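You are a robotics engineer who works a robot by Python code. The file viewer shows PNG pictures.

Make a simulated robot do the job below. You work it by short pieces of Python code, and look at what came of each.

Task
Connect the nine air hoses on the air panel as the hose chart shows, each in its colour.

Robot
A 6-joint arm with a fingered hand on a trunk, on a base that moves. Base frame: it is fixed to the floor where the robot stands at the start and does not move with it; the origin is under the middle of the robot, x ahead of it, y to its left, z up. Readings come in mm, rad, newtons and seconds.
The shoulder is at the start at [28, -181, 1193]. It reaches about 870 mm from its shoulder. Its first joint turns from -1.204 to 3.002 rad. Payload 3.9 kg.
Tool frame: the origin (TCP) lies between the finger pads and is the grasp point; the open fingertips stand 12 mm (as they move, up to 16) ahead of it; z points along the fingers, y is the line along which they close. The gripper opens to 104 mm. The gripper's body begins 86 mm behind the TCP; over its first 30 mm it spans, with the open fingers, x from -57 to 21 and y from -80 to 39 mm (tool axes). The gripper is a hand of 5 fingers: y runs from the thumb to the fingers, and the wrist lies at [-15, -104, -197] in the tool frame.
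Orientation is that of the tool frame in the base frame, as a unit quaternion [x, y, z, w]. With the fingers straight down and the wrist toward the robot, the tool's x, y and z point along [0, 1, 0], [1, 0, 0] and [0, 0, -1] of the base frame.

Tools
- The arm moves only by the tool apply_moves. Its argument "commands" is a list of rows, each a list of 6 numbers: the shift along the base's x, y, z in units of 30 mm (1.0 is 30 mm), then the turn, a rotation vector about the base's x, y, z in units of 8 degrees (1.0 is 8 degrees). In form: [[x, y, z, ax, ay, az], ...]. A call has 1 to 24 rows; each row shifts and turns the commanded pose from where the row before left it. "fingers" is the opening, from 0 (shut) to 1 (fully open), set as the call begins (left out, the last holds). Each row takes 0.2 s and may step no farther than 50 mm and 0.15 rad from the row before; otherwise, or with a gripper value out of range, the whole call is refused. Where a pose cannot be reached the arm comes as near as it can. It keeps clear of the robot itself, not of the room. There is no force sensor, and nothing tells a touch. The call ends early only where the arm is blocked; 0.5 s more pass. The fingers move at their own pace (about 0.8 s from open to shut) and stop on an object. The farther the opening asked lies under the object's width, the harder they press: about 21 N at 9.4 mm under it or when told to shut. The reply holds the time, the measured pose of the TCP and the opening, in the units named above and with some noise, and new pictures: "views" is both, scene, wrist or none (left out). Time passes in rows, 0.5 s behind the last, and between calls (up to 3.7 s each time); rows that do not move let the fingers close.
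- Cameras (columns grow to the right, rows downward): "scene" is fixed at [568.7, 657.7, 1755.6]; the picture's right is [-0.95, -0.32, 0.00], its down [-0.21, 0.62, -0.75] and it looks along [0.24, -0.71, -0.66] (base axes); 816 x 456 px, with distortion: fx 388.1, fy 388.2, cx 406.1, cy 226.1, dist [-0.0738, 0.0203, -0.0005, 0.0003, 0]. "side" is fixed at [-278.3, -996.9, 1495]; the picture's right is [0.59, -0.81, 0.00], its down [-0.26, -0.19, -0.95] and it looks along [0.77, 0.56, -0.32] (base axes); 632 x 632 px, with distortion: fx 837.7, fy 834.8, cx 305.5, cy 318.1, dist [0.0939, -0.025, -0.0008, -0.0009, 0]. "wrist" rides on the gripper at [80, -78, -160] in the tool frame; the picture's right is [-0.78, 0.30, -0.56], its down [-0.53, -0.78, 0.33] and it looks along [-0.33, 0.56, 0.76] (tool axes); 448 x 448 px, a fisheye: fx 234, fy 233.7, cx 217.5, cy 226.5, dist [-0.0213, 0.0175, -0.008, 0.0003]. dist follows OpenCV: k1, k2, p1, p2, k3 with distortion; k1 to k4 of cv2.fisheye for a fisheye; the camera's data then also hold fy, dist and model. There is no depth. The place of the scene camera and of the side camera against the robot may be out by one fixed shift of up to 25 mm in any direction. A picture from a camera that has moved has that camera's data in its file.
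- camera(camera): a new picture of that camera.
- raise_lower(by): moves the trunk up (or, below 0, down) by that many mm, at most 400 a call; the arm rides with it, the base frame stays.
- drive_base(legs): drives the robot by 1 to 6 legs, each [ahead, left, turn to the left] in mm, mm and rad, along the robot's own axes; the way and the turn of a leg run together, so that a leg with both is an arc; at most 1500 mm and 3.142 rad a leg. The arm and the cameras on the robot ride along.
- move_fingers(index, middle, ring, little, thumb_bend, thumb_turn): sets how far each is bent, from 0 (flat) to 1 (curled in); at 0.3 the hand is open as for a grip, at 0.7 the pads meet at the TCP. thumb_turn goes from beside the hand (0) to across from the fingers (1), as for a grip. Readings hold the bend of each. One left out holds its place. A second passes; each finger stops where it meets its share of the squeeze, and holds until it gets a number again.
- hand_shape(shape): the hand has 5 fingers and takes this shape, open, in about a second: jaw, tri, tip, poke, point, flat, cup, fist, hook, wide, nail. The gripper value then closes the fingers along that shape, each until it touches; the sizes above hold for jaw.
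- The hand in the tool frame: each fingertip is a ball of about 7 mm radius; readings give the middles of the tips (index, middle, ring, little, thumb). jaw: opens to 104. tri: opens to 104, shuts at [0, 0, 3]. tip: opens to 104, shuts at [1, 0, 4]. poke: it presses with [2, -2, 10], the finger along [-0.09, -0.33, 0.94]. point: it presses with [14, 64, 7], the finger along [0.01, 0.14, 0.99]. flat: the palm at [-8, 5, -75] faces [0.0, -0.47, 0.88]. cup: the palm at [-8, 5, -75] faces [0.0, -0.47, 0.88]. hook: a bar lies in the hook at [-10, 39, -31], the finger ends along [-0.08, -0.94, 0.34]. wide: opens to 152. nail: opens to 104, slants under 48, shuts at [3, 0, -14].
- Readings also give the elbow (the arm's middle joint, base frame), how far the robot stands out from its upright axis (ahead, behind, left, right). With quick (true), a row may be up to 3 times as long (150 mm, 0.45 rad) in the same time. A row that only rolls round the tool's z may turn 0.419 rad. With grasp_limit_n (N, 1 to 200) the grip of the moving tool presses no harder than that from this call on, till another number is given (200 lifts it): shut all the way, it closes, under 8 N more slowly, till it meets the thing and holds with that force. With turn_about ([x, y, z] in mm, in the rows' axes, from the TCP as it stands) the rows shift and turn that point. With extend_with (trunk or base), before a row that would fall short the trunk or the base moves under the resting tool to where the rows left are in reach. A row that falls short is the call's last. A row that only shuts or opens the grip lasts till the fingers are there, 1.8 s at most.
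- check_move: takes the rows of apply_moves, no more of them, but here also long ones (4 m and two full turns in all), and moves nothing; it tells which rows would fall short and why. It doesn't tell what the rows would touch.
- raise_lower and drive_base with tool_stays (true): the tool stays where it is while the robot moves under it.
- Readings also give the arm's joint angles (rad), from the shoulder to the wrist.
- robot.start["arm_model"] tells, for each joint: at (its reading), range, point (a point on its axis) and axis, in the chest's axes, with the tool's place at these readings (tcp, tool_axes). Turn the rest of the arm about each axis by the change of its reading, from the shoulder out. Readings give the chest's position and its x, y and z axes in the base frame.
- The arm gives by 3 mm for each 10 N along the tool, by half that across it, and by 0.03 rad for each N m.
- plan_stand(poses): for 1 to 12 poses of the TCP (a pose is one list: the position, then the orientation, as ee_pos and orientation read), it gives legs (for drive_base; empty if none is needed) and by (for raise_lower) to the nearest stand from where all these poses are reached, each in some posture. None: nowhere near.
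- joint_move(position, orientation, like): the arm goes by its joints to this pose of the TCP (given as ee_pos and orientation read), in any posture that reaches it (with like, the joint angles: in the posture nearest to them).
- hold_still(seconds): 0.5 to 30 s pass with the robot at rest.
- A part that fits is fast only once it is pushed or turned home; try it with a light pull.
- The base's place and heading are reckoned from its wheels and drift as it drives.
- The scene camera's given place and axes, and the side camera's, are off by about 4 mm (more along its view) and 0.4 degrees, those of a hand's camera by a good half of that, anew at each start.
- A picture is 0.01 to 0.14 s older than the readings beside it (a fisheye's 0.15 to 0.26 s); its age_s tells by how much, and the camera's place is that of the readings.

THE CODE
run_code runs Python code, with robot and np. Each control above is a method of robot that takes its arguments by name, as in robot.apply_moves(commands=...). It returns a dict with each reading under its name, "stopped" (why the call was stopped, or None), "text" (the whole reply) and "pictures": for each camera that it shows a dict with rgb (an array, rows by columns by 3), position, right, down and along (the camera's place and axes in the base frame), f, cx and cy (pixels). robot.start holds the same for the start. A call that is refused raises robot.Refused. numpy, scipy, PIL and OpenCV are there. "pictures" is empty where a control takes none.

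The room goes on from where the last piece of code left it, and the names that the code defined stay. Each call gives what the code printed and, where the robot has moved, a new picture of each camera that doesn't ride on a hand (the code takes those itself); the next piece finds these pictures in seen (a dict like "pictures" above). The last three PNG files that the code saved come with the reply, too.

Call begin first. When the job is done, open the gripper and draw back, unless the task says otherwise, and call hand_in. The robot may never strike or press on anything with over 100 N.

Request:
begin()

```text
The code runs in /workdir/runs/start0.
time_s: 0.0
ee_pos: [372.3, -345.9, 1289.2]
orientation: [0.707, 0.707, 0.001, 0.001]
width: 103.6
shape: jaw
bend: [0.3, 0.3, 0.3, 0.3, 0.3, 0.97]
fingertips: [[6.6, 59.0, 2.9], [-11.1, 59.0, 4.2], [-28.3, 58.3, 0.2], [-42.8, 57.5, -19.2], [0.2, -59.1, 1.7]]
joint angles: [0.438, 2.574, 0.0, 2.053, 2.423, -0.904, 0.323]
elbow: [-43.2, -359.5, 1462.6]
trunk travel left (down, up): [-299.0, 158.0]
robot x, y, heading: [-1.1, 4.1, 0.001]
stands out: [449.0, 284.0, 284.0, 436.0]
chest position: [-11.9, -3.5, 1195.0]
chest axes: [[0.9977, 0.0002, -0.0671], [0.0, 1.0, 0.0031], [0.0671, -0.0031, 0.9977]]
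at 0 s; pictures: scene, side
```

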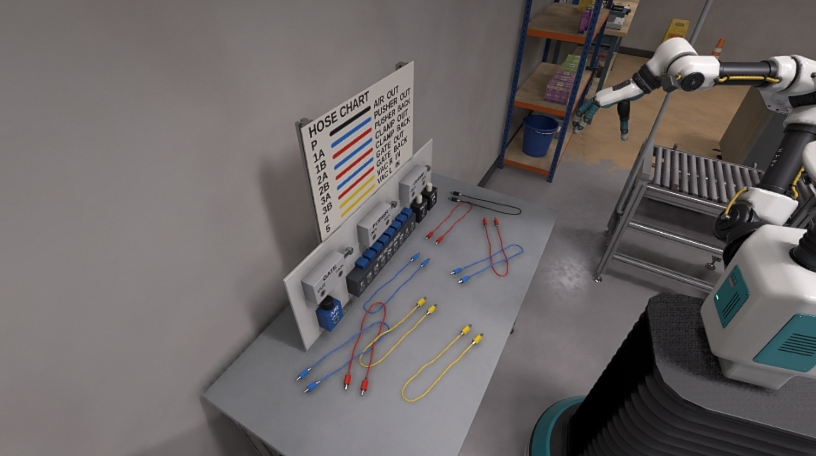

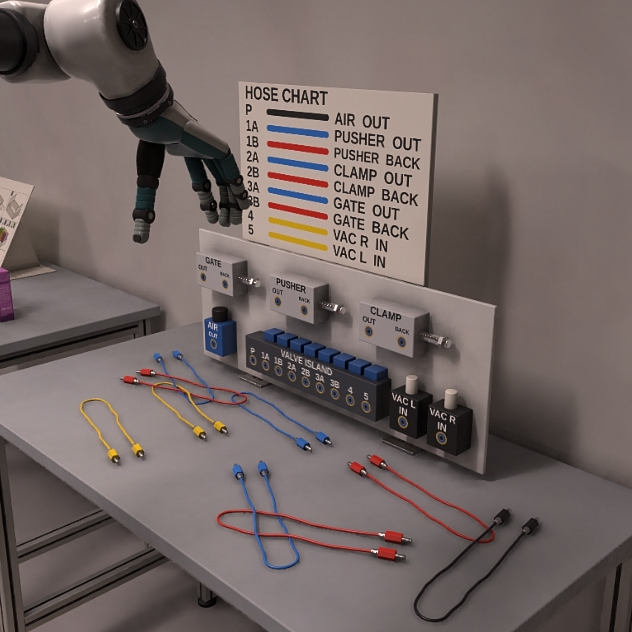

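```python
import cv2, json
from PIL import Image
print(robot.start.keys())
for k,v in robot.start.items():
    if k!='pictures': print(k, v)
for k,v in robot.start['pictures'].items():
    print(k, {a:b for a,b in v.items() if a!='rgb'})
def save(name, rgb, box=None, s=1):
    im=rgb if box is None else rgb[box[1]:box[3], box[0]:box[2]]
    if s!=1: im=cv2.resize(im,None,fx=s,fy=s,interpolation=cv2.INTER_CUBIC)
    Image.fromarray(im).save(name)
P=robot.start['pictures']
save('a.png',P['side']['rgb'],(60,200,560,632),3)
save('b.png',P['scene']['rgb'],(260,130,560,420),4)
r=robot.camera(camera='wrist')
print(r['text'])
save('c.png',r['pictures']['wrist']['rgb'],None,2)
```

```text
dict_keys(['stopped', 'text', 'time_s', 'ee_pos', 'orientation', 'width', 'shape', 'bend', 'fingertips', 'joint angles', 'elbow', 'trunk travel left (down, up)', 'robot x, y, heading', 'stands out', 'chest position', 'chest axes', 'pictures', 'arm_model'])
stopped None
text time_s: 0.0
ee_pos: [372.3, -345.9, 1289.2]
orientation: [0.707, 0.707, 0.001, 0.001]
width: 103.6
shape: jaw
bend: [0.3, 0.3, 0.3, 0.3, 0.3, 0.97]
fingertips: [[6.6, 59.0, 2.9], [-11.1, 59.0, 4.2], [-28.3, 58.3, 0.2], [-42.8, 57.5, -19.2], [0.2, -59.1, 1.7]]
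joint angles: [0.438, 2.574, 0.0, 2.053, 2.423, -0.904, 0.323]
elbow: [-43.2, -359.5, 1462.6]
trunk travel left (down, up): [-299.0, 158.0]
robot x, y, heading: [-1.1, 4.1, 0.001]
stands out: [449.0, 284.0, 284.0, 436.0]
chest position: [-11.9, -3.5, 1195.0]
chest axes: [[0.9977, 0.0002, -0.0671], [0.0, 1.0, 0.0031], [0.0671, -0.0031, 0.9977]]
time_s 0.0
ee_pos [372.3, -345.9, 1289.2]
orientation [0.707, 0.707, 0.001, 0.001]
width 103.6
shape jaw
bend [0.3, 0.3, 0.3, 0.3, 0.3, 0.97]
fingertips [[6.6, 59.0, 2.9], [-11.1, 59.0, 4.2], [-28.3, 58.3, 0.2], [-42.8, 57.5, -19.2], [0.2, -59.1, 1.7]]
joint angles [0.438, 2.574, 0.0, 2.053, 2.423, -0.904, 0.323]
elbow [-43.2, -359.5, 1462.6]
trunk travel left (down, up) [-299.0, 158.0]
robot x, y, heading [-1.1, 4.1, 0.001]
stands out [449.0, 284.0, 284.0, 436.0]
chest position [-11.9, -3.5, 1195.0]
chest axes [[0.9977, 0.0002, -0.0671], [0.0, 1.0, 0.0031], [0.0671, -0.0031, 0.9977]]
arm_model {'at': [0.43755, 2.57419, 0.0, 2.05286, 2.42199, -0.90426, 0.32341], 'range': [[-1.15192, 2.96706], [-0.40143, 2.56563], [0.0, 0.0], [0.03491, 2.51327], [-2.86234, 2.86234], [-2.00713, 2.00713], [-3.00197, 3.00197]], 'point': [[39.9, -107.9, 1.4], [39.9, -177.6, 1.6], [4.4, -230.7, 77.6], [-51.3, -354.6, 267.6], [45.7, -344.6, 295.7], [260.0, -351.8, 313.1], [296.1, -352.0, 271.5]], 'axis': [[-0.0002, -1.0, 0.0031], [-0.9058, -0.0011, -0.4236], [0.0, 0.0, 0.0], [-0.2275, 0.8449, 0.4842], [0.9683, 0.249, 0.0205], [0.2392, -0.9475, 0.2123], [0.6555, -0.0038, -0.7552]], 'slides': [False, False, False, False, False, False, False], 'tcp': [377.8, -337.7, 123.4], 'tool_axes': [[0.0008, 1.0, -0.0043], [0.9976, -0.0005, 0.069], [0.069, -0.0043, -0.9976]]}
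scene {'position': array([ 568.7,  657.7, 1755.6]), 'right': array([-0.9466, -0.3224,  0.    ]), 'down': array([-0.2115,  0.621 , -0.7548]), 'along': array([ 0.2434, -0.7144, -0.656 ]), 'f': 388.1, 'cx': 406.1, 'cy': 226.1, 'fy': 388.2, 'dist': array([-0.0738,  0.0203, -0.0005,  0.0003,  0.    ]), 'model': 'radial', 'age_s': 0.048}
wrist {'position': array([ 294.7, -265.2, 1449.6]), 'right': array([ 0.2937, -0.7782,  0.5551]), 'down': array([-0.7773, -0.5323, -0.3353]), 'along': array([ 0.5564, -0.333 , -0.7613]), 'f': 234.0, 'cx': 217.5, 'cy': 226.5, 'fy': 233.7, 'dist': array([-0.0213,  0.0175, -0.008 ,  0.0003]), 'model': 'fisheye', 'age_s': 0.197}
side {'position': array([-278.3, -996.9, 1495. ]), 'right': array([ 0.5872, -0.8095,  0.    ]), 'down': array([-0.2593, -0.1881, -0.9473]), 'along': array([ 0.7668,  0.5562, -0.3203]), 'f': 837.7, 'cx': 305.5, 'cy': 318.1, 'fy': 834.8, 'dist': array([ 0.0939, -0.025 , -0.0008, -0.0009,  0.    ]), 'model': 'radial', 'age_s': 0.045}
taken
at 0 s; pictures: a.png, b.png, c.png
```

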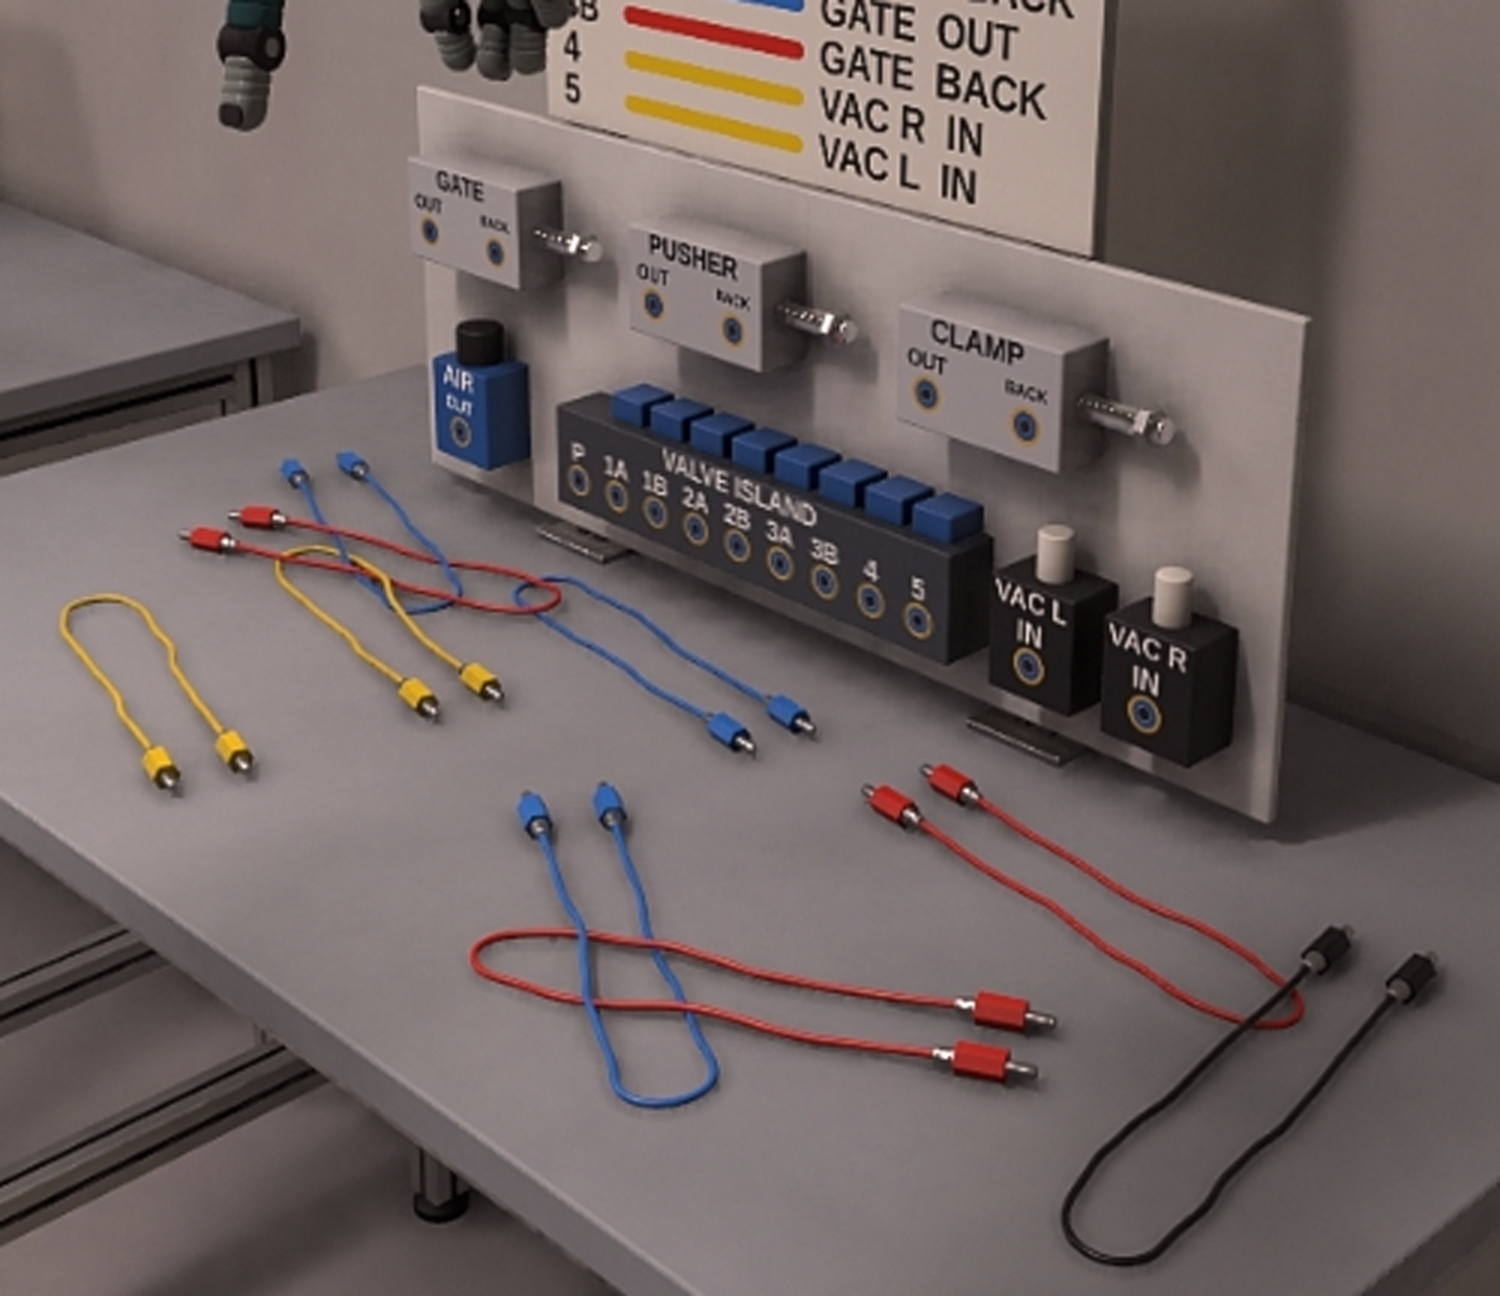

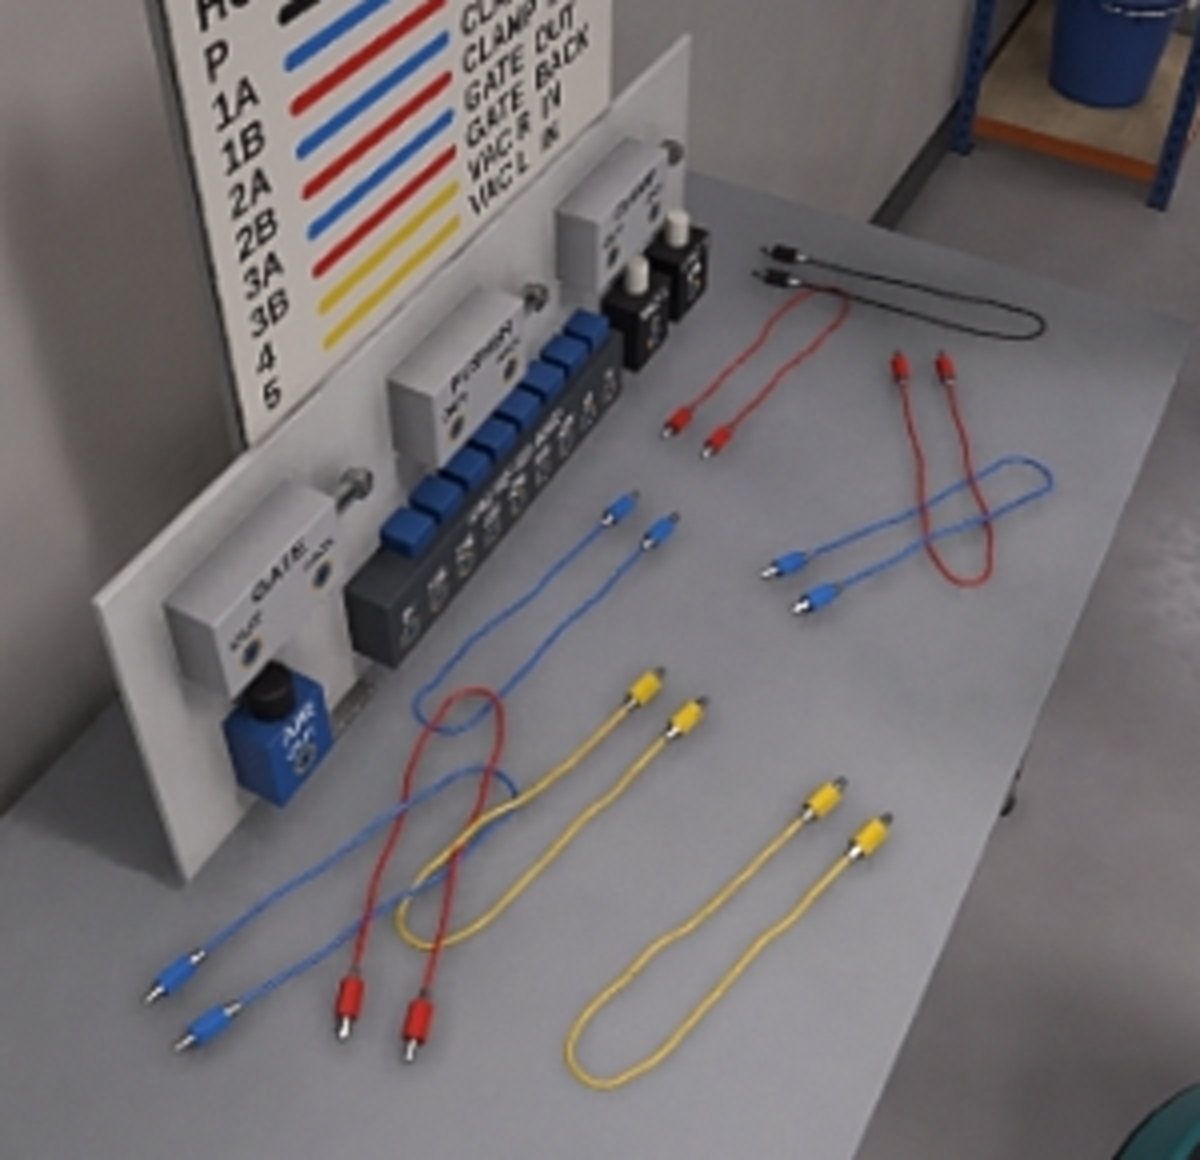

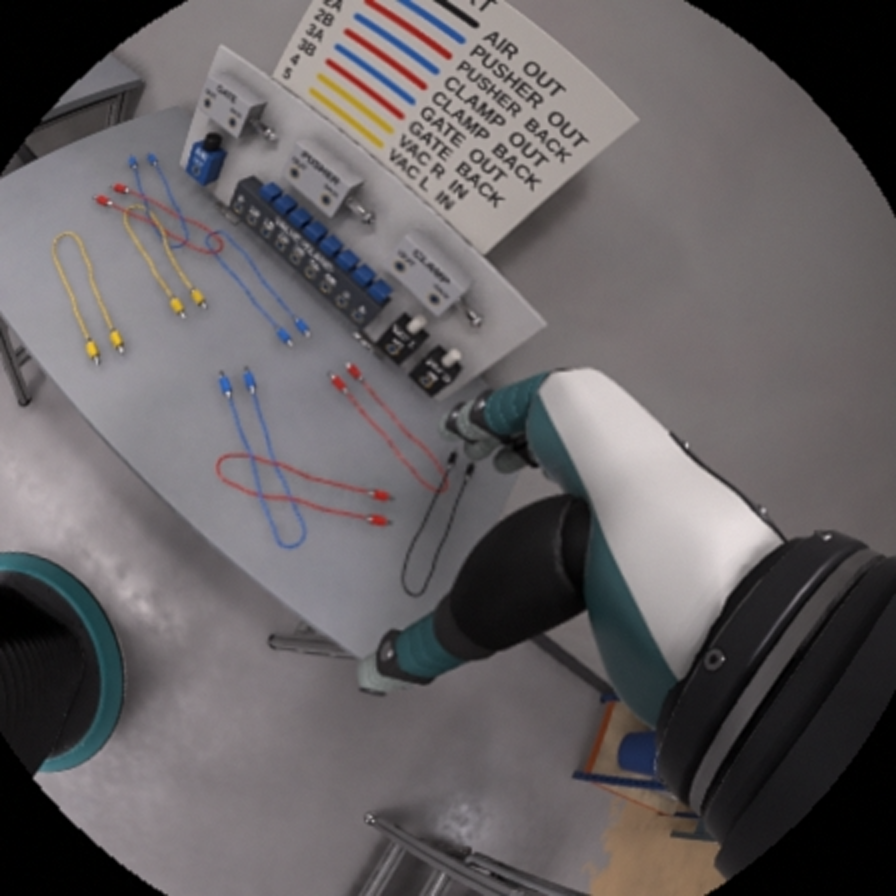

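```python
from scipy.spatial.transform import Rotation as Rot
from scipy.optimize import least_squares
np.set_printoptions(precision=2,suppress=True,linewidth=160)
def camR(c):
    R=np.array([c['right'],c['down'],c['along']],float)
    u,s,vt=np.linalg.svd(R); return u@vt
def Kof(c): return np.array([[c['f'],0,c['cx']],[0,c['fy'],c['cy']],[0,0,1.]])
def proj(c,X):
    X=np.atleast_2d(np.array(X,float)); Y=(X-c['position'])@camR(c).T
    if c['model']=='fisheye':
        r=np.hypot(Y[:,0],Y[:,1]); th=np.arctan2(r,Y[:,2]); k=c['dist']
        td=th*(1+k[0]*th**2+k[1]*th**4+k[2]*th**6+k[3]*th**8)
        s=td/np.maximum(r,1e-9)
        return np.c_[c['f']*Y[:,0]*s+c['cx'],c['fy']*Y[:,1]*s+c['cy']]
    x=Y[:,0]/Y[:,2]; y=Y[:,1]/Y[:,2]; k1,k2,p1,p2,k3=c['dist']; r2=x*x+y*y
    g=1+k1*r2+k2*r2**2+k3*r2**3
    xd=x*g+2*p1*x*y+p2*(r2+2*x*x); yd=y*g+p1*(r2+2*y*y)+2*p2*x*y
    return np.c_[c['f']*xd+c['cx'],c['fy']*yd+c['cy']]
def ray(c,uv):
    uv=np.atleast_2d(np.array(uv,float))
    if c['model']=='fisheye':
        x=(uv[:,0]-c['cx'])/c['f']; y=(uv[:,1]-c['cy'])/c['fy']; td=np.hypot(x,y); th=td.copy(); k=c['dist']
        for i in range(20): th=td/(1+k[0]*th**2+k[1]*th**4+k[2]*th**6+k[3]*th**8)
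        s=np.sin(th)/np.maximum(td,1e-9); d=np.c_[x*s,y*s,np.cos(th)]
    else:
        p=cv2.undistortPointsIter(uv.reshape(-1,1,2),Kof(c),np.array(c['dist'],float),None,None,(3,50,1e-9)).reshape(-1,2) if hasattr(cv2,'undistortPointsIter') else cv2.undistortPoints(uv.reshape(-1,1,2),Kof(c),np.array(c['dist'],float)).reshape(-1,2)
        d=np.c_[p,np.ones(len(p))]; d/=np.linalg.norm(d,axis=1)[:,None]
    return d@camR(c)
def tri(obs):
    A=np.zeros((3,3)); b=np.zeros(3)
    for c,uv in obs:
        d=ray(c,uv)[0]; M=np.eye(3)-np.outer(d,d); A+=M; b+=M@c['position']
    X=np.linalg.solve(A,b)
    return X,[np.round(proj(c,X)[0]-uv,1) for c,uv in obs]
def onplane(c,uv,p0,n):
    d=ray(c,uv); n=np.array(n,float); t=((np.array(p0)-c['position'])@n)/(d@n)
    return c['position']+d*t[:,None]
W0=r['pictures']['wrist']; S0=P['side']; C0=P['scene']
fs=lambda x,y:((x+.5)/3-.5+60,(y+.5)/3-.5+200)
fc=lambda x,y:((x+.5)/4-.5+260,(y+.5)/4-.5+130)
fw=lambda x,y:((x+.5)/2-.5,(y+.5)/2-.5)
pts={'gateout':((430,231),(251,652),(207,103)),'gateback':((495,252),(322,575),(234,122)),'pushout':((654,305),(457,427),(294,173)),'pushback':((733,330),(511,369),(326,199)),
'clampout':((926,394),(613,255),(399,267)),'clampback':((1025,426),(654,212),(433,297)),'air':((461,431),(306,758),(199,172)),'P':((578,480),(410,630),(240,204)),'5':((917,620),(612,385),(362,314)),
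'vacr':((1144,714),(693,281),(426,381)),
'y1':((160,765),(872,835),(92,349)),'y2':((234,749),(824,797),(116,340)),'y3':((417,694),(687,718),(177,305)),'y4':((480,681),(646,687),(198,296)),
'r1':((980,1061),(946,367),(378,520)),'r2':((1001,1011),(899,367),(380,495)),'k1':((1328,950),(777,277),(453,459)),'b1':((292,471),(211,1025),(133,162)),'ptl':((418,87),(95,600),(221,45)),'ptr':((1308,318),(688,35),(547,323))}
for k,(a,b,c) in pts.items():
    X,e=tri([(S0,fs(*a)),(C0,fc(*b))]); X2,e2=tri([(S0,fs(*a)),(C0,fc(*b)),(W0,fw(*c))])
    print(k,X,e,X2,e2)
```

```text
gateout [ 952.62  156.73 1020.91] [array([ 0.5, -0.5]), array([0.3, 0.5])] [ 950.11  158.1  1018.87] [array([-0.8,  0.6]), array([1.1, 1.8]), array([ 1.8, -1. ])]
gateback [ 939.44   86.14 1021.06] [array([ 0.5, -0.5]), array([0.2, 0.5])] [ 937.87   86.42 1019.02] [array([-0.1,  0.6]), array([0.8, 1.3]), array([ 1.2, -1. ])]
pushout [ 911.35  -70.58 1020.24] [array([ 0.6, -0.7]), array([0.3, 0.5])] [ 909.    -68.82 1017.96] [array([-0.9,  0.6]), array([0.8, 1.7]), array([ 2.1, -1.1])]
pushback [ 898.06 -141.37 1020.55] [array([ 0.5, -0.6]), array([0.2, 0.4])] [ 896.13 -139.6  1018.54] [array([-0.9,  0.6]), array([0.6, 1.5]), array([ 1.9, -0.9])]
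clampout [ 870.21 -297.45 1020.57] [array([ 0.9, -1.1]), array([0.3, 0.7])] [ 867.75 -296.25 1017.32] [array([-0.5,  0.9]), array([0.9, 1.9]), array([ 2.4, -1.5])]
clampback [ 857.8  -368.   1019.62] [array([ 0.6, -0.8]), array([0.2, 0.5])] [ 856.3  -365.63 1017.15] [array([-1.1,  0.6]), array([0.4, 1.5]), array([ 2.3, -0.8])]
air [947.68 130.42 880.35] [array([ 0.5, -0.4]), array([0.3, 0.5])] [946.11 129.16 877.26] [array([0.5, 1.3]), array([1.1, 0.9]), array([ 0.7, -1.3])]
P [925.08   5.05 880.35] [array([ 0.9, -0.8]), array([0.4, 0.8])] [923.89   6.96 880.36] [array([-0.2, -0.9]), array([0.5, 1.3]), array([ 1. , -0.1])]
5 [ 868.61 -297.51  881.97] [array([ 1.6, -1.6]), array([0.5, 1. ])] [ 867.86 -296.86  881.23] [array([ 1. , -1.2]), array([0.7, 1.4]), array([ 0.7, -0.3])]
vacr [ 841.7  -458.96  882.11] [array([ 2.4, -2.7]), array([0.7, 1.4])] [ 838.89 -456.73  878.94] [array([ 0.2, -0.6]), array([1.2, 2.6]), array([ 2.5, -1.2])]
y1 [572.69  22.41 814.46] [array([ 1.4, -0.7]), array([0.6, 0.7])] [569.97  24.28 814.73] [array([-0.6, -0.6]), array([1.5, 1.5]), array([ 1.8, -0.8])]
y2 [610.93   2.77 814.53] [array([ 1.6, -0.9]), array([0.7, 0.9])] [607.31   4.27 814.11] [array([-0.5, -0.1]), array([1.8, 1.7]), array([ 2.1, -1.3])]
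y3 [723.48 -33.52 814.19] [array([ 1. , -0.7]), array([0.4, 0.6])] [720.59 -31.87 813.41] [array([-0.7,  0. ]), array([1.2, 1.5]), array([ 1.8, -0.9])]
y4 [760.67 -51.43 813.51] [array([ 1.2, -0.9]), array([0.5, 0.7])] [758.15 -48.91 813.12] [array([-0.8, -0.5]), array([1. , 1.7]), array([ 1.9, -0.6])]
r1 [ 603.01 -500.12  812.24] [array([ 2.2, -2. ]), array([0.6, 0.9])] [ 599.67 -498.15  810.41] [array([-0.3, -0.2]), array([1.3, 1.8]), array([ 2.3, -1.4])]
r2 [ 645.22 -486.75  811.33] [array([ 2.1, -2. ]), array([0.6, 0.9])] [ 641.43 -485.13  809.23] [array([-0.2,  0.1]), array([1.4, 1.8]), array([ 2.3, -1.6])]
k1 [ 788.44 -589.28  810.2 ] [array([ 1.3, -1.4]), array([0.3, 0.6])] [ 785.48 -588.16  807.64] [array([-0.3,  0.7]), array([0.9, 1.4]), array([ 1.8, -1.2])]
b1 [942.28 295.44 814.24] [array([ 0.6, -0.4]), array([0.3, 0.6])] [940.15 295.83 812.59] [array([-0.1,  0.5]), array([1.1, 1.3]), array([ 1. , -0.8])]
ptl [1006.36  211.83 1106.19] [array([ 0.8, -0.9]), array([0.5, 1. ])] [1004.67  212.6  1103.78] [array([0. , 0.3]), array([1.2, 2.2]), array([ 1.5, -1. ])]
ptr [ 875.17 -517.28 1104.78] [array([ 0.3, -0.5]), array([0.1, 0.3])] [ 874.03 -516.71 1102.17] [array([-0.5,  1.3]), array([0.3, 1.1]), array([ 1.6, -0.9])]
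at 0 s; pictures: none, as the robot has not moved
```

```python
print('table', onplane(C0,[(203,396),(556,213),(459,455),(440,176)],[0,0,803],[0,0,1]))
print('table s', onplane(S0,[(0,466),(262,630),(560,615),(631,560),(631,490),(0,374)],[0,0,803],[0,0,1]))
ims=[]
for sh in ['tip','tri','nail']:
    r=robot.hand_shape(shape=sh); print(sh,r['width'],r['bend'],r['fingertips'])
    for f in [0.35,0.17]:
        r=robot.apply_moves(commands=[[0]*6]*3,fingers=f,views='wrist'); print(f,r['width'],r['bend'],r['fingertips'])
    s=robot.camera(camera='side')['pictures']['side']['rgb']
    ims.append(np.vstack([cv2.resize(s[30:280,50:300],(600,600),interpolation=cv2.INTER_CUBIC),cv2.resize(r['pictures']['wrist']['rgb'][130:380,130:380],(600,600),interpolation=cv2.INTER_CUBIC)]))
save('a.png',np.hstack(ims))
print(r['text'])
```

```text
table [[1198.73  410.44  803.  ]
 [ 388.99 -644.14  803.  ]
 [ 554.1   329.52  803.  ]
 [ 889.21 -746.    803.  ]]
table s [[ 448.91  162.74  803.  ]
 [ 383.62 -451.47  803.  ]
 [ 626.12 -732.82  803.  ]
 [ 797.47 -769.53  803.  ]
 [ 989.45 -715.69  803.  ]
 [ 694.05  511.82  803.  ]]
tip 103.2 [0.31, 0.9, 0.92, 0.92, 0.3, 0.97] [[0.7, 58.0, 2.6], [-9.2, -4.5, -41.5], [-24.6, -7.8, -50.5], [-36.1, -8.3, -55.3], [0.2, -59.1, 1.7]]
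0.35 37.7 [0.56, 0.93, 0.95, 0.96, 0.56, 1.0] [[0.1, 24.9, 3.8], [-8.8, -3.4, -47.0], [-25.1, -7.1, -55.1], [-35.6, -9.2, -60.6], [0.1, -26.0, 2.6]]
0.17 16.1 [0.63, 0.93, 0.95, 0.96, 0.64, 1.0] [[0.0, 15.3, 3.9], [-9.2, -2.9, -47.4], [-25.1, -7.1, -55.1], [-37.1, -8.0, -61.9], [0.0, -16.3, 3.0]]
tri 93.7 [0.31, 0.36, 0.95, 0.96, 0.34, 0.98] [[9.0, 56.4, 3.0], [-9.8, 51.8, 4.3], [-25.1, -7.1, -55.1], [-37.1, -8.0, -61.9], [1.1, -58.9, 1.1]]
0.35 36.0 [0.56, 0.56, 0.95, 0.96, 0.56, 1.0] [[8.5, 25.2, 3.8], [-9.3, 25.2, 4.6], [-24.7, -7.6, -55.6], [-37.1, -8.0, -61.9], [0.1, -25.5, 2.5]]
0.17 18.9 [0.63, 0.64, 0.95, 0.96, 0.63, 1.0] [[9.0, 16.5, 3.9], [-8.6, 15.0, 4.1], [-25.0, -7.1, -55.0], [-37.1, -8.0, -61.9], [0.4, -16.3, 3.9]]
nail 95.9 [0.31, 0.91, 0.95, 0.96, 0.34, 0.98] [[1.2, 56.4, 2.3], [-8.8, -5.1, -42.6], [-25.0, -7.1, -55.0], [-37.1, -8.0, -61.9], [0.0, -57.7, 2.4]]
0.35 35.6 [0.67, 0.93, 0.95, 0.96, 0.47, 1.0] [[2.7, 25.7, -14.2], [-8.7, -4.3, -47.2], [-24.3, -6.0, -56.1], [-37.1, -8.0, -61.9], [1.0, -25.9, -15.0]]
0.17 17.9 [0.72, 0.93, 0.95, 0.96, 0.5, 1.0] [[2.4, 16.5, -13.7], [-8.7, -4.3, -47.2], [-25.5, -7.3, -55.1], [-36.3, -7.6, -60.5], [2.8, -17.0, -14.7]]
time_s: 14.5
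ee_pos: [372.7, -346.2, 1289.6]
orientation: [0.707, 0.707, 0.002, 0.0]
width: 17.9
shape: nail
bend: [0.72, 0.93, 0.95, 0.96, 0.5, 1.0]
fingertips: [[2.4, 16.5, -13.7], [-8.7, -4.3, -47.2], [-25.5, -7.3, -55.1], [-36.3, -7.6, -60.5], [2.8, -17.0, -14.7]]
joint angles: [0.436, 2.574, 0.0, 2.049, 2.424, -0.904, 0.321]
elbow: [-43.2, -359.5, 1462.6]
joints allow a turn about the tool's z of: [0.0, -0.524]
trunk travel left (down, up): [-299.0, 158.0]
robot x, y, heading: [-1.1, 4.1, 0.001]
stands out: [433.0, 284.0, 284.0, 436.0]
chest position: [-11.9, -3.5, 1195.0]
chest axes: [[0.9977, 0.0002, -0.0671], [0.0, 1.0, 0.0031], [0.0671, -0.0031, 0.9977]]
at 14 s; pictures: scene, side, a.png
```

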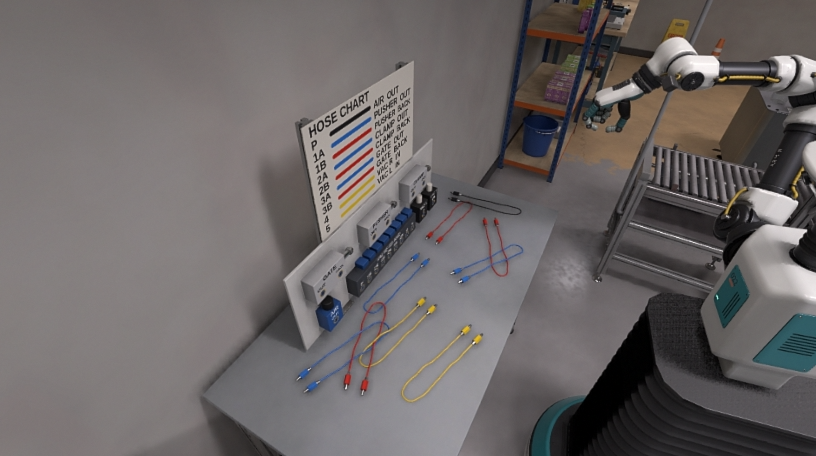

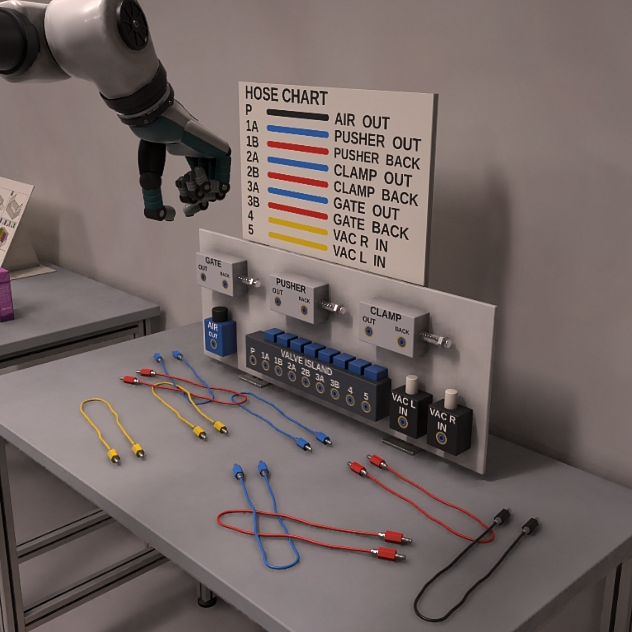

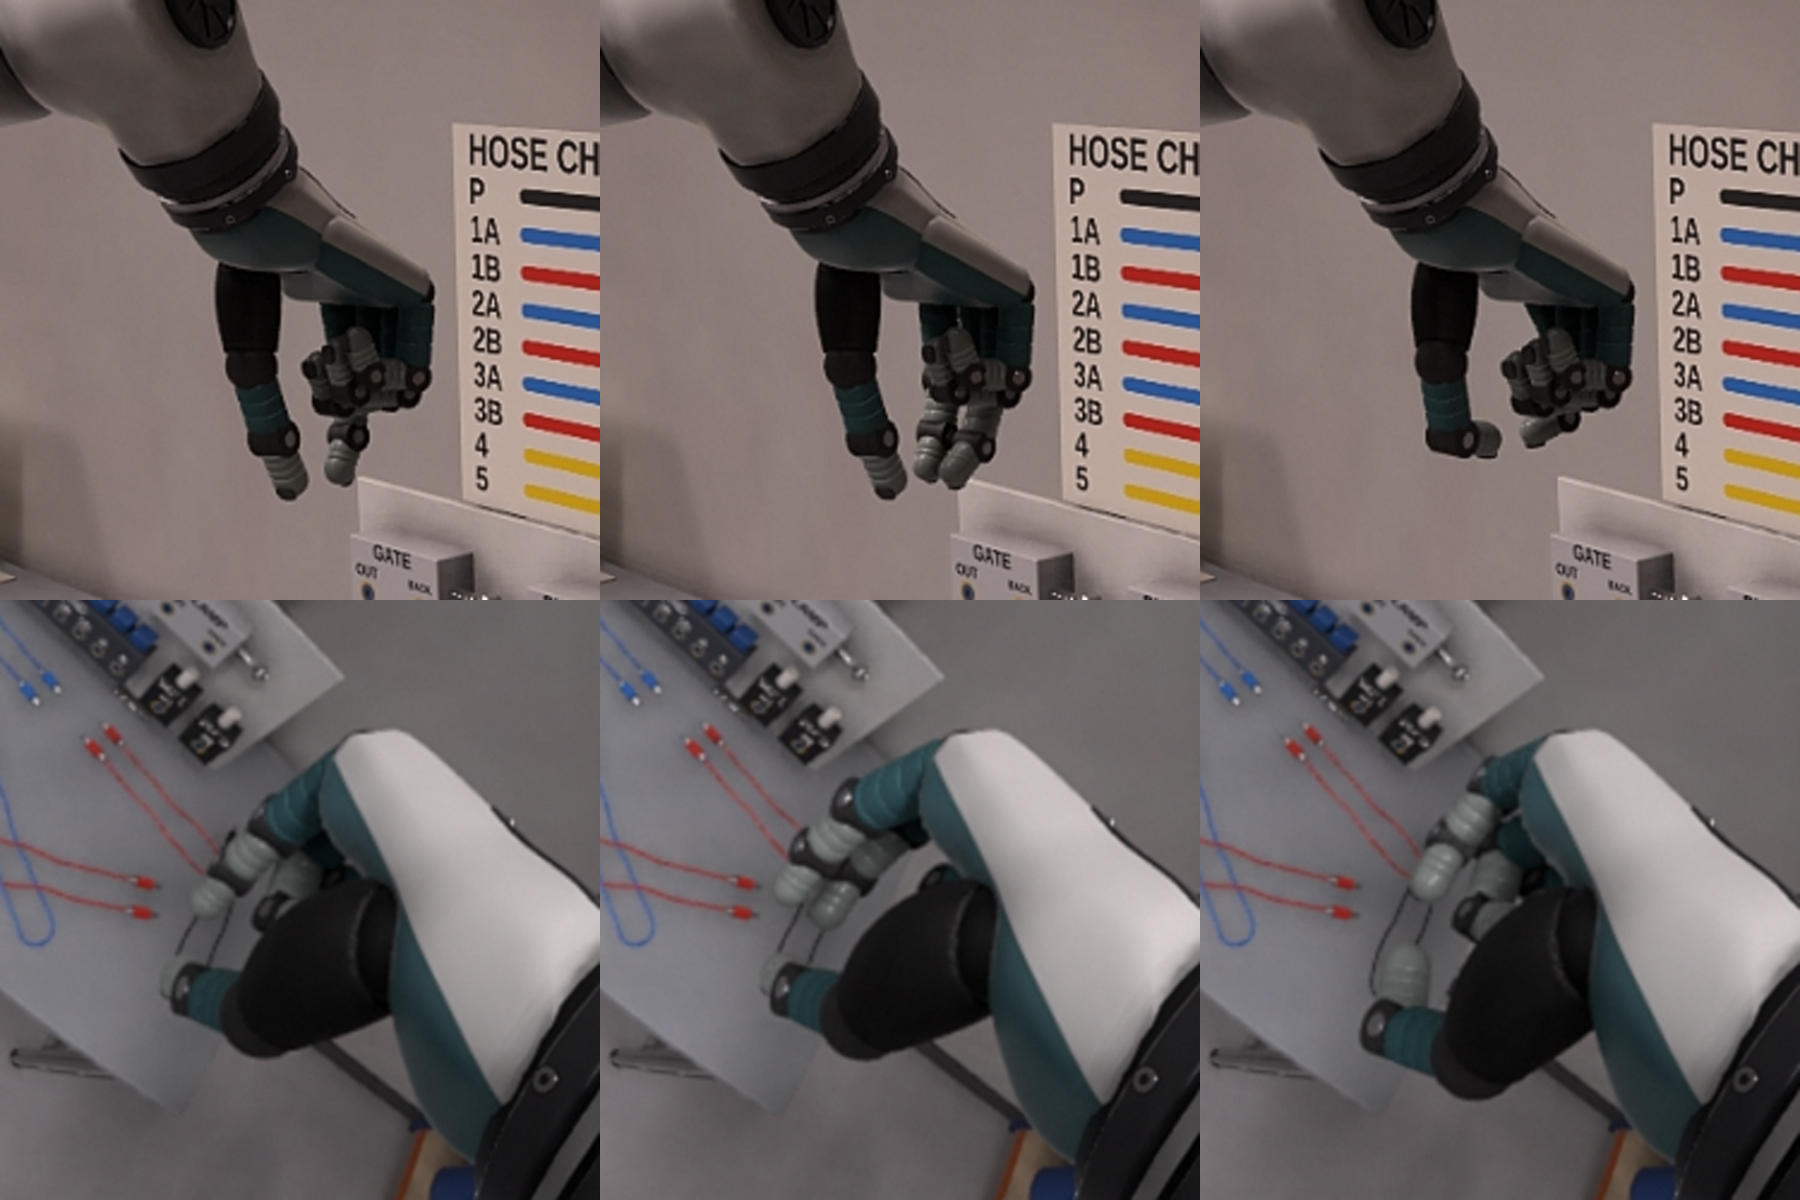

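```python
import time
AM=robot.start['arm_model']
JA=np.array(AM['at']); JP=np.array(AM['point']); JX=np.array(AM['axis']); JR=np.array(AM['range'])
ACT=[0,1,3,4,5,6]
def orth(R):
    u,s,vt=np.linalg.svd(R); return u@vt
T0R=orth(np.array(AM['tool_axes']).T); T0p=np.array(AM['tcp'])
def fk(q):
    R=np.eye(3); p=np.zeros(3); pts=[]
    for i in ACT:
        pts.append(R@JP[i]+p)
        Ri=Rot.from_rotvec(JX[i]/np.linalg.norm(JX[i])*(q[i]-JA[i])).as_matrix()
        p=p+R@(JP[i]-Ri@JP[i]); R=R@Ri
    return R@T0p+p,R@T0R,np.array(pts)
def fkJ(q):
    R=np.eye(3); p=np.zeros(3); pts=[]; ax=[]
    for i in ACT:
        a=JX[i]/np.linalg.norm(JX[i]); pts.append(R@JP[i]+p); ax.append(R@a)
        Ri=cv2.Rodrigues(a*(q[i]-JA[i]))[0]
        p=p+R@(JP[i]-Ri@JP[i]); R=R@Ri
    t=R@T0p+p; ax=np.array(ax); pts=np.array(pts)
    return t,R@T0R,np.vstack([np.cross(ax,t-pts).T,ax.T*200]),pts
def ik(p,R,q0,chest,it=60):
    cp,cR=chest; pc=cR.T@(np.array(p)-cp); Rc=cR.T@R; q=np.array(q0,float)
    for k in range(it):
        t,Rt,J,pts=fkJ(q); e=np.r_[pc-t,200*cv2.Rodrigues(Rc@Rt.T)[0].ravel()]
        if np.linalg.norm(e)<0.2: break
        d=np.linalg.solve(J.T@J+100*np.eye(6),J.T@e); d*=min(1,0.4/np.abs(d).max())
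        q[ACT]+=d; q=np.clip(q,JR[:,0],JR[:,1])
    return q,np.linalg.norm(e),pts@cR.T+cp
def chest_of(r): return np.array(r['chest position']),orth(np.array(r['chest axes']).T)
def Rtool(psi,a):
    # plug heading psi (deg), tilt a (deg): plug dir = cos a*x + sin a*z
    psi=np.radians(psi); a=np.radians(a); h=np.array([np.cos(psi),np.sin(psi),0]); Z=np.array([0,0,1.])
    x=np.cos(a)*h+np.sin(a)*Z; z=np.sin(a)*h-np.cos(a)*Z
    return np.c_[x,np.cross(z,x),z]
rng=np.random.default_rng(0)
def allik(p,R,chest,n=14):
    out=[]
    for k in range(n):
        q0=rng.uniform(JR[:,0],JR[:,1]); q,e,pts=ik(p,R,q0,chest)
        if e<1 and not any(np.abs(q-o[0]).max()<0.1 for o in out): out.append((q,pts))
    return out
ch=chest_of(r); print(fk(r['joint angles'])[0]@ch[1].T+ch[0])
for dx in [0,150]:
  for dz in [0]:
    c2=(ch[0]+[dx,0,dz],ch[1])
    for y in [-450,-300,-150,0,150]:
        p=[905+0.18*y-20,y,878]
        print(dx,dz,y,[(o[0][ACT].round(2).tolist(),o[1][2].round().tolist()) for o in allik(p,Rtool(-10,40),c2)])
```

```text
[ 374.01 -341.9  1292.39]
0 0 -450 []
0 0 -300 []
0 0 -150 []
0 0 0 []
0 0 150 []
150 0 -450 [([0.71, 0.2, 1.11, -0.59, -1.22, 1.96], [396.0, -247.0, 951.0]), ([0.69, 0.44, 1.31, 2.82, 1.35, -1.34], [378.0, -322.0, 968.0])]
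150 0 -300 [([0.74, 0.09, 1.34, 2.47, 1.46, -1.31], [407.0, -210.0, 955.0]), ([0.77, -0.1, 1.01, -0.89, -1.29, 2.1], [413.0, -149.0, 961.0])]
150 0 -150 [([0.95, -0.33, 0.6, -1.11, -1.33, 2.4], [439.0, -74.0, 1018.0]), ([0.9, -0.23, 1.04, 2.16, 1.46, -1.12], [436.0, -107.0, 998.0])]
150 0 0 []
150 0 150 []
at 14 s; pictures: none, as the robot has not moved
```

```python
r=robot.hand_shape(shape='tip')
CH={}
def show(r,keys=('ee_pos','orientation','width','joint angles','elbow','trunk travel left (down, up)','robot x, y, heading','stands out','chest position','stopped')):
    print({k:r.get(k) for k in keys})
for by in [-100,-100,-95]:
    r=robot.raise_lower(by=by); show(r); print(r['chest axes'])
```

```text
{'ee_pos': [372.5, -345.5, 1190.1], 'orientation': [0.708, 0.706, 0.003, 0.0], 'width': 104.2, 'joint angles': [0.658, 2.524, 0.0, 2.101, 2.388, -0.988, 0.36], 'elbow': [-43.1, -373.1, 1339.7], 'trunk travel left (down, up)': [-199.0, 258.0], 'robot x, y, heading': [-1.1, 4.1, 0.001], 'stands out': [441.0, 284.0, 284.0, 451.0], 'chest position': [16.3, -3.1, 1092.6], 'stopped': None}
[[0.9848, 0.0005, -0.1735], [0.0, 1.0, 0.003], [0.1735, -0.003, 0.9848]]
{'ee_pos': [374.1, -344.9, 1089.3], 'orientation': [0.708, 0.706, 0.002, 0.002], 'width': 104.2, 'joint angles': [0.949, 2.51, 0.0, 2.121, 2.416, -1.103, 0.354], 'elbow': [-33.4, -377.3, 1207.4], 'trunk travel left (down, up)': [-99.0, 358.0], 'robot x, y, heading': [-1.2, 4.1, 0.001], 'stands out': [441.0, 284.0, 284.0, 455.0], 'chest position': [57.0, -1.5, 980.8], 'stopped': None}
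[[0.9453, 0.0009, -0.3261], [0.0001, 1.0, 0.0031], [0.3261, -0.0029, 0.9453]]
{'ee_pos': [373.4, -345.5, 996.6], 'orientation': [0.708, 0.706, 0.001, 0.0], 'width': 104.2, 'joint angles': [1.255, 2.564, 0.0, 2.07, 2.522, -1.234, 0.283], 'elbow': [-20.4, -362.4, 1072.0], 'trunk travel left (down, up)': [-4.0, 453.0], 'robot x, y, heading': [-1.2, 4.1, 0.001], 'stands out': [441.0, 284.0, 284.0, 438.0], 'chest position': [106.2, -3.2, 865.4], 'stopped': None}
[[0.8627, 0.0014, -0.5057], [0.0001, 1.0, 0.0029], [0.5057, -0.0026, 0.8627]]
at 21 s; pictures: scene, side
```

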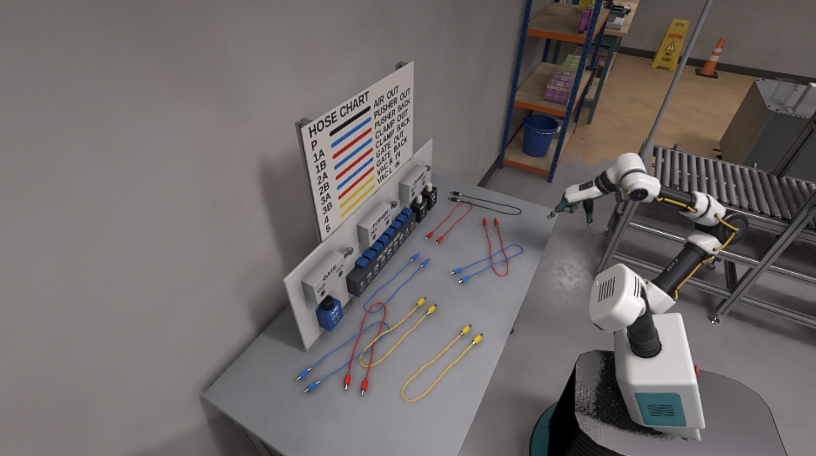

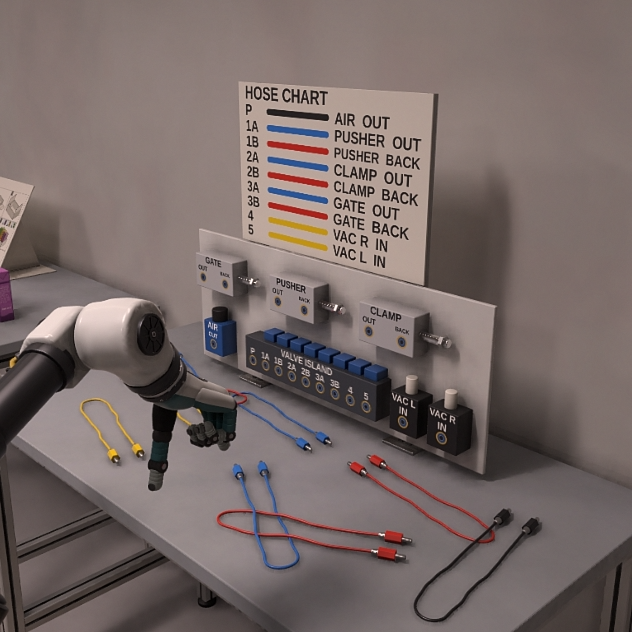

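```python
for by in [295,150]:
    r=robot.raise_lower(by=by); show(r); print(r['chest axes'])
TH=np.radians(-10.24); Nn=np.array([np.cos(TH),np.sin(TH),0]); Ll=np.array([-np.sin(TH),np.cos(TH),0]); Zz=np.array([0,0,1.])
def nl(X): X=np.array(X,float); return np.stack([X@Nn,X@Ll,X[...,2]],-1)
def wl(n,l,z): return n*Nn+l*Ll+z*Zz
for k,(a,b,c) in pts.items():
    print(k,nl(tri([(S0,fs(*a)),(C0,fc(*b)),(W0,fw(*c))])[0]))
```

```text
{'ee_pos': [373.5, -346.2, 1287.8], 'orientation': [0.708, 0.706, 0.001, 0.0], 'width': 104.2, 'joint angles': [0.438, 2.578, 0.0, 2.053, 2.424, -0.906, 0.323], 'elbow': [-46.1, -358.8, 1464.8], 'trunk travel left (down, up)': [-299.0, 158.0], 'robot x, y, heading': [-1.1, 4.1, 0.001], 'stands out': [441.0, 284.0, 284.0, 435.0], 'chest position': [-11.3, -4.4, 1192.8], 'stopped': None}
[[0.9976, 0.0002, -0.0688], [0.0, 1.0, 0.0031], [0.0688, -0.0031, 0.9976]]
{'ee_pos': [355.8, -347.9, 1454.2], 'orientation': [0.707, 0.707, 0.018, 0.016], 'width': 104.2, 'joint angles': [0.398, 2.573, 0.0, 2.053, 2.412, -0.888, 0.328], 'elbow': [-71.5, -360.2, 1617.1], 'trunk travel left (down, up)': [-449.0, 8.0], 'robot x, y, heading': [-1.1, 4.1, 0.001], 'stands out': [423.0, 284.0, 284.0, 438.0], 'chest position': [-29.6, -4.7, 1346.1], 'stopped': None}
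[[1.0, 0.0, 0.0002], [0.0, 1.0, 0.0035], [-0.0002, -0.0035, 1.0]]
gateout [ 906.87  324.48 1018.87]
gateback [ 907.57  251.77 1019.02]
pushout [ 906.75   93.87 1017.96]
pushback [ 906.68   21.93 1018.54]
clampout [ 906.6  -137.27 1017.32]
clampback [ 907.66 -207.58 1017.15]
air [908.08 295.29 877.26]
P [907.93 171.09 880.36]
5 [ 906.81 -137.85  881.23]
vacr [ 906.72 -300.33  878.94]
y1 [556.57 125.22 814.73]
y2 [596.88 112.16 814.11]
y3 [714.78  96.74 813.41]
y4 [754.77  86.65 813.12]
r1 [ 678.67 -383.61  810.41]
r2 [ 717.45 -363.37  809.23]
k1 [ 877.53 -439.15  807.64]
b1 [872.59 458.25 812.59]
ptl [ 950.88  387.82 1103.78]
ptr [ 951.97 -353.1  1102.17]
at 27 s; pictures: scene, side
```

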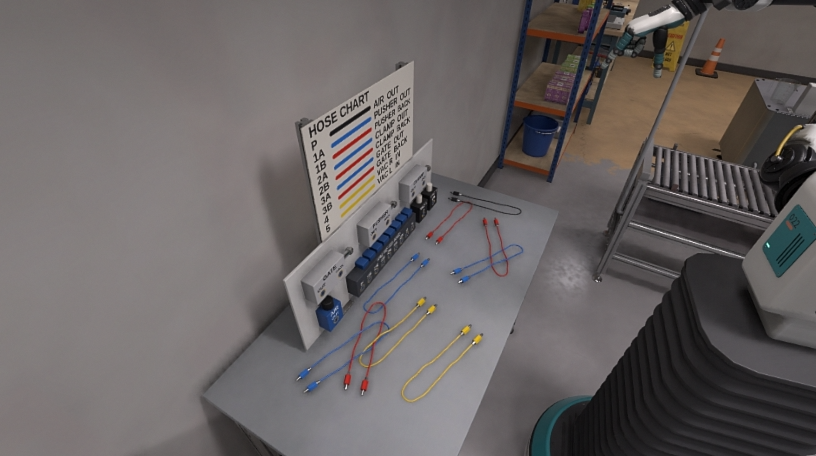

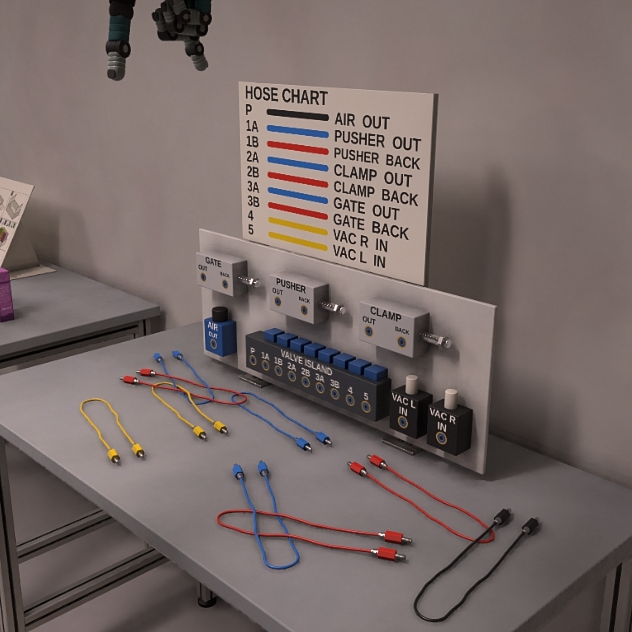

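```python
TRK=[(-295,106.2,865.4,np.arcsin(.5057)),(-200,57,980.8,np.arcsin(.3261)),(-100,16.3,1092.6,np.arcsin(.1735)),(0,-11.5,1193.5,np.arcsin(.068)),(150,-29.6,1346.1,0)]
TRK=np.array(TRK)
def chest_at(bn,bl,beta,h):
    x,z,pt=[np.interp(h,TRK[:,0],TRK[:,i]) for i in (1,2,3)]
    Rb=Rot.from_euler('z',TH+np.radians(beta)).as_matrix()
    return wl(bn,bl,0)+Rb@np.array([x+1,-8,z]),Rb@Rot.from_euler('y',pt).as_matrix()
def RT(psi,a): return Rtool(psi+np.degrees(TH),a)   # psi relative to the panel normal
t0=time.time()
for beta in [0,30,60]:
  for dl in [-500,-400,-300,-200,-100,0,100]:
    c2=chest_at(180,0,beta,0)
    print(beta,dl,[(o[0][ACT].round(1).tolist(),nl(o[1][2]).round().tolist()) for o in allik(wl(890,dl,878),RT(0,38),c2,12)])
print(time.time()-t0)
```

```text
0 -500 []
0 -400 [([0.8, 0.1, 0.9, -0.6, -1.1, 1.9], [461.0, -224.0, 979.0]), ([0.8, 0.3, 1.1, 2.8, 1.2, -1.5], [446.0, -294.0, 986.0])]
0 -300 [([0.8, 0.1, 1.2, 2.6, 1.3, -1.4], [450.0, -229.0, 967.0]), ([0.8, -0.1, 1.0, -0.8, -1.2, 1.9], [456.0, -163.0, 971.0])]
0 -200 [([0.8, -0.2, 0.9, -1.0, -1.2, 2.1], [454.0, -105.0, 982.0]), ([0.8, -0.1, 1.2, 2.4, 1.4, -1.4], [453.0, -156.0, 968.0])]
0 -100 [([0.9, -0.4, 0.7, -1.1, -1.3, 2.3], [458.0, -58.0, 1013.0])]
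0 0 []
0 100 []
30 -500 [([-0.3, 1.3, 1.4, 0.4, -1.0, 2.6], [456.0, -426.0, 1107.0]), ([-0.2, 1.5, 1.1, -2.5, 0.9, -0.8], [481.0, -421.0, 1157.0]), ([-0.8, 1.8, 1.1, -2.1, 0.7, -0.5], [531.0, -380.0, 1230.0])]
30 -400 [([0.0, 1.3, 1.4, -2.7, 1.3, -0.8], [481.0, -409.0, 1103.0]), ([0.0, 1.0, 1.5, 0.1, -1.4, 2.4], [457.0, -379.0, 1016.0])]
30 -300 [([-1.0, 2.4, 1.4, -2.0, 0.8, 0.0], [603.0, -241.0, 1284.0]), ([0.3, 0.7, 1.5, -0.2, -1.5, 2.2], [472.0, -288.0, 947.0])]
30 -200 [([0.4, 0.4, 1.5, -0.5, -1.6, 2.1], [482.0, -185.0, 918.0])]
30 -100 [([0.6, 0.4, 1.6, 2.6, 1.8, -1.2], [512.0, -172.0, 939.0]), ([0.6, 0.1, 1.3, -0.7, -1.6, 2.1], [484.0, -92.0, 922.0])]
30 0 [([0.7, -0.1, 1.1, -0.9, -1.6, 2.3], [486.0, -17.0, 950.0]), ([0.7, 0.1, 1.4, 2.4, 1.8, -1.2], [509.0, -73.0, 946.0])]
30 100 [([0.9, -0.1, 1.1, 2.2, 1.7, -1.0], [514.0, 5.0, 990.0]), ([0.9, -0.2, 0.7, -1.0, -1.6, 2.5], [498.0, 43.0, 1006.0])]
60 -500 []
60 -400 []
60 -300 []
60 -200 []
60 -100 []
60 0 [([0.2, 0.7, 1.7, -0.1, -2.0, 2.6], [573.0, -134.0, 951.0])]
60 100 [([0.5, 0.4, 1.4, -0.5, -1.9, 2.5], [551.0, -5.0, 931.0]), ([-1.1, 2.6, 1.7, 1.5, -1.1, -2.6], [645.0, 66.0, 1286.0])]
5.140706777572632
at 27 s; pictures: none, as the robot has not moved
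```

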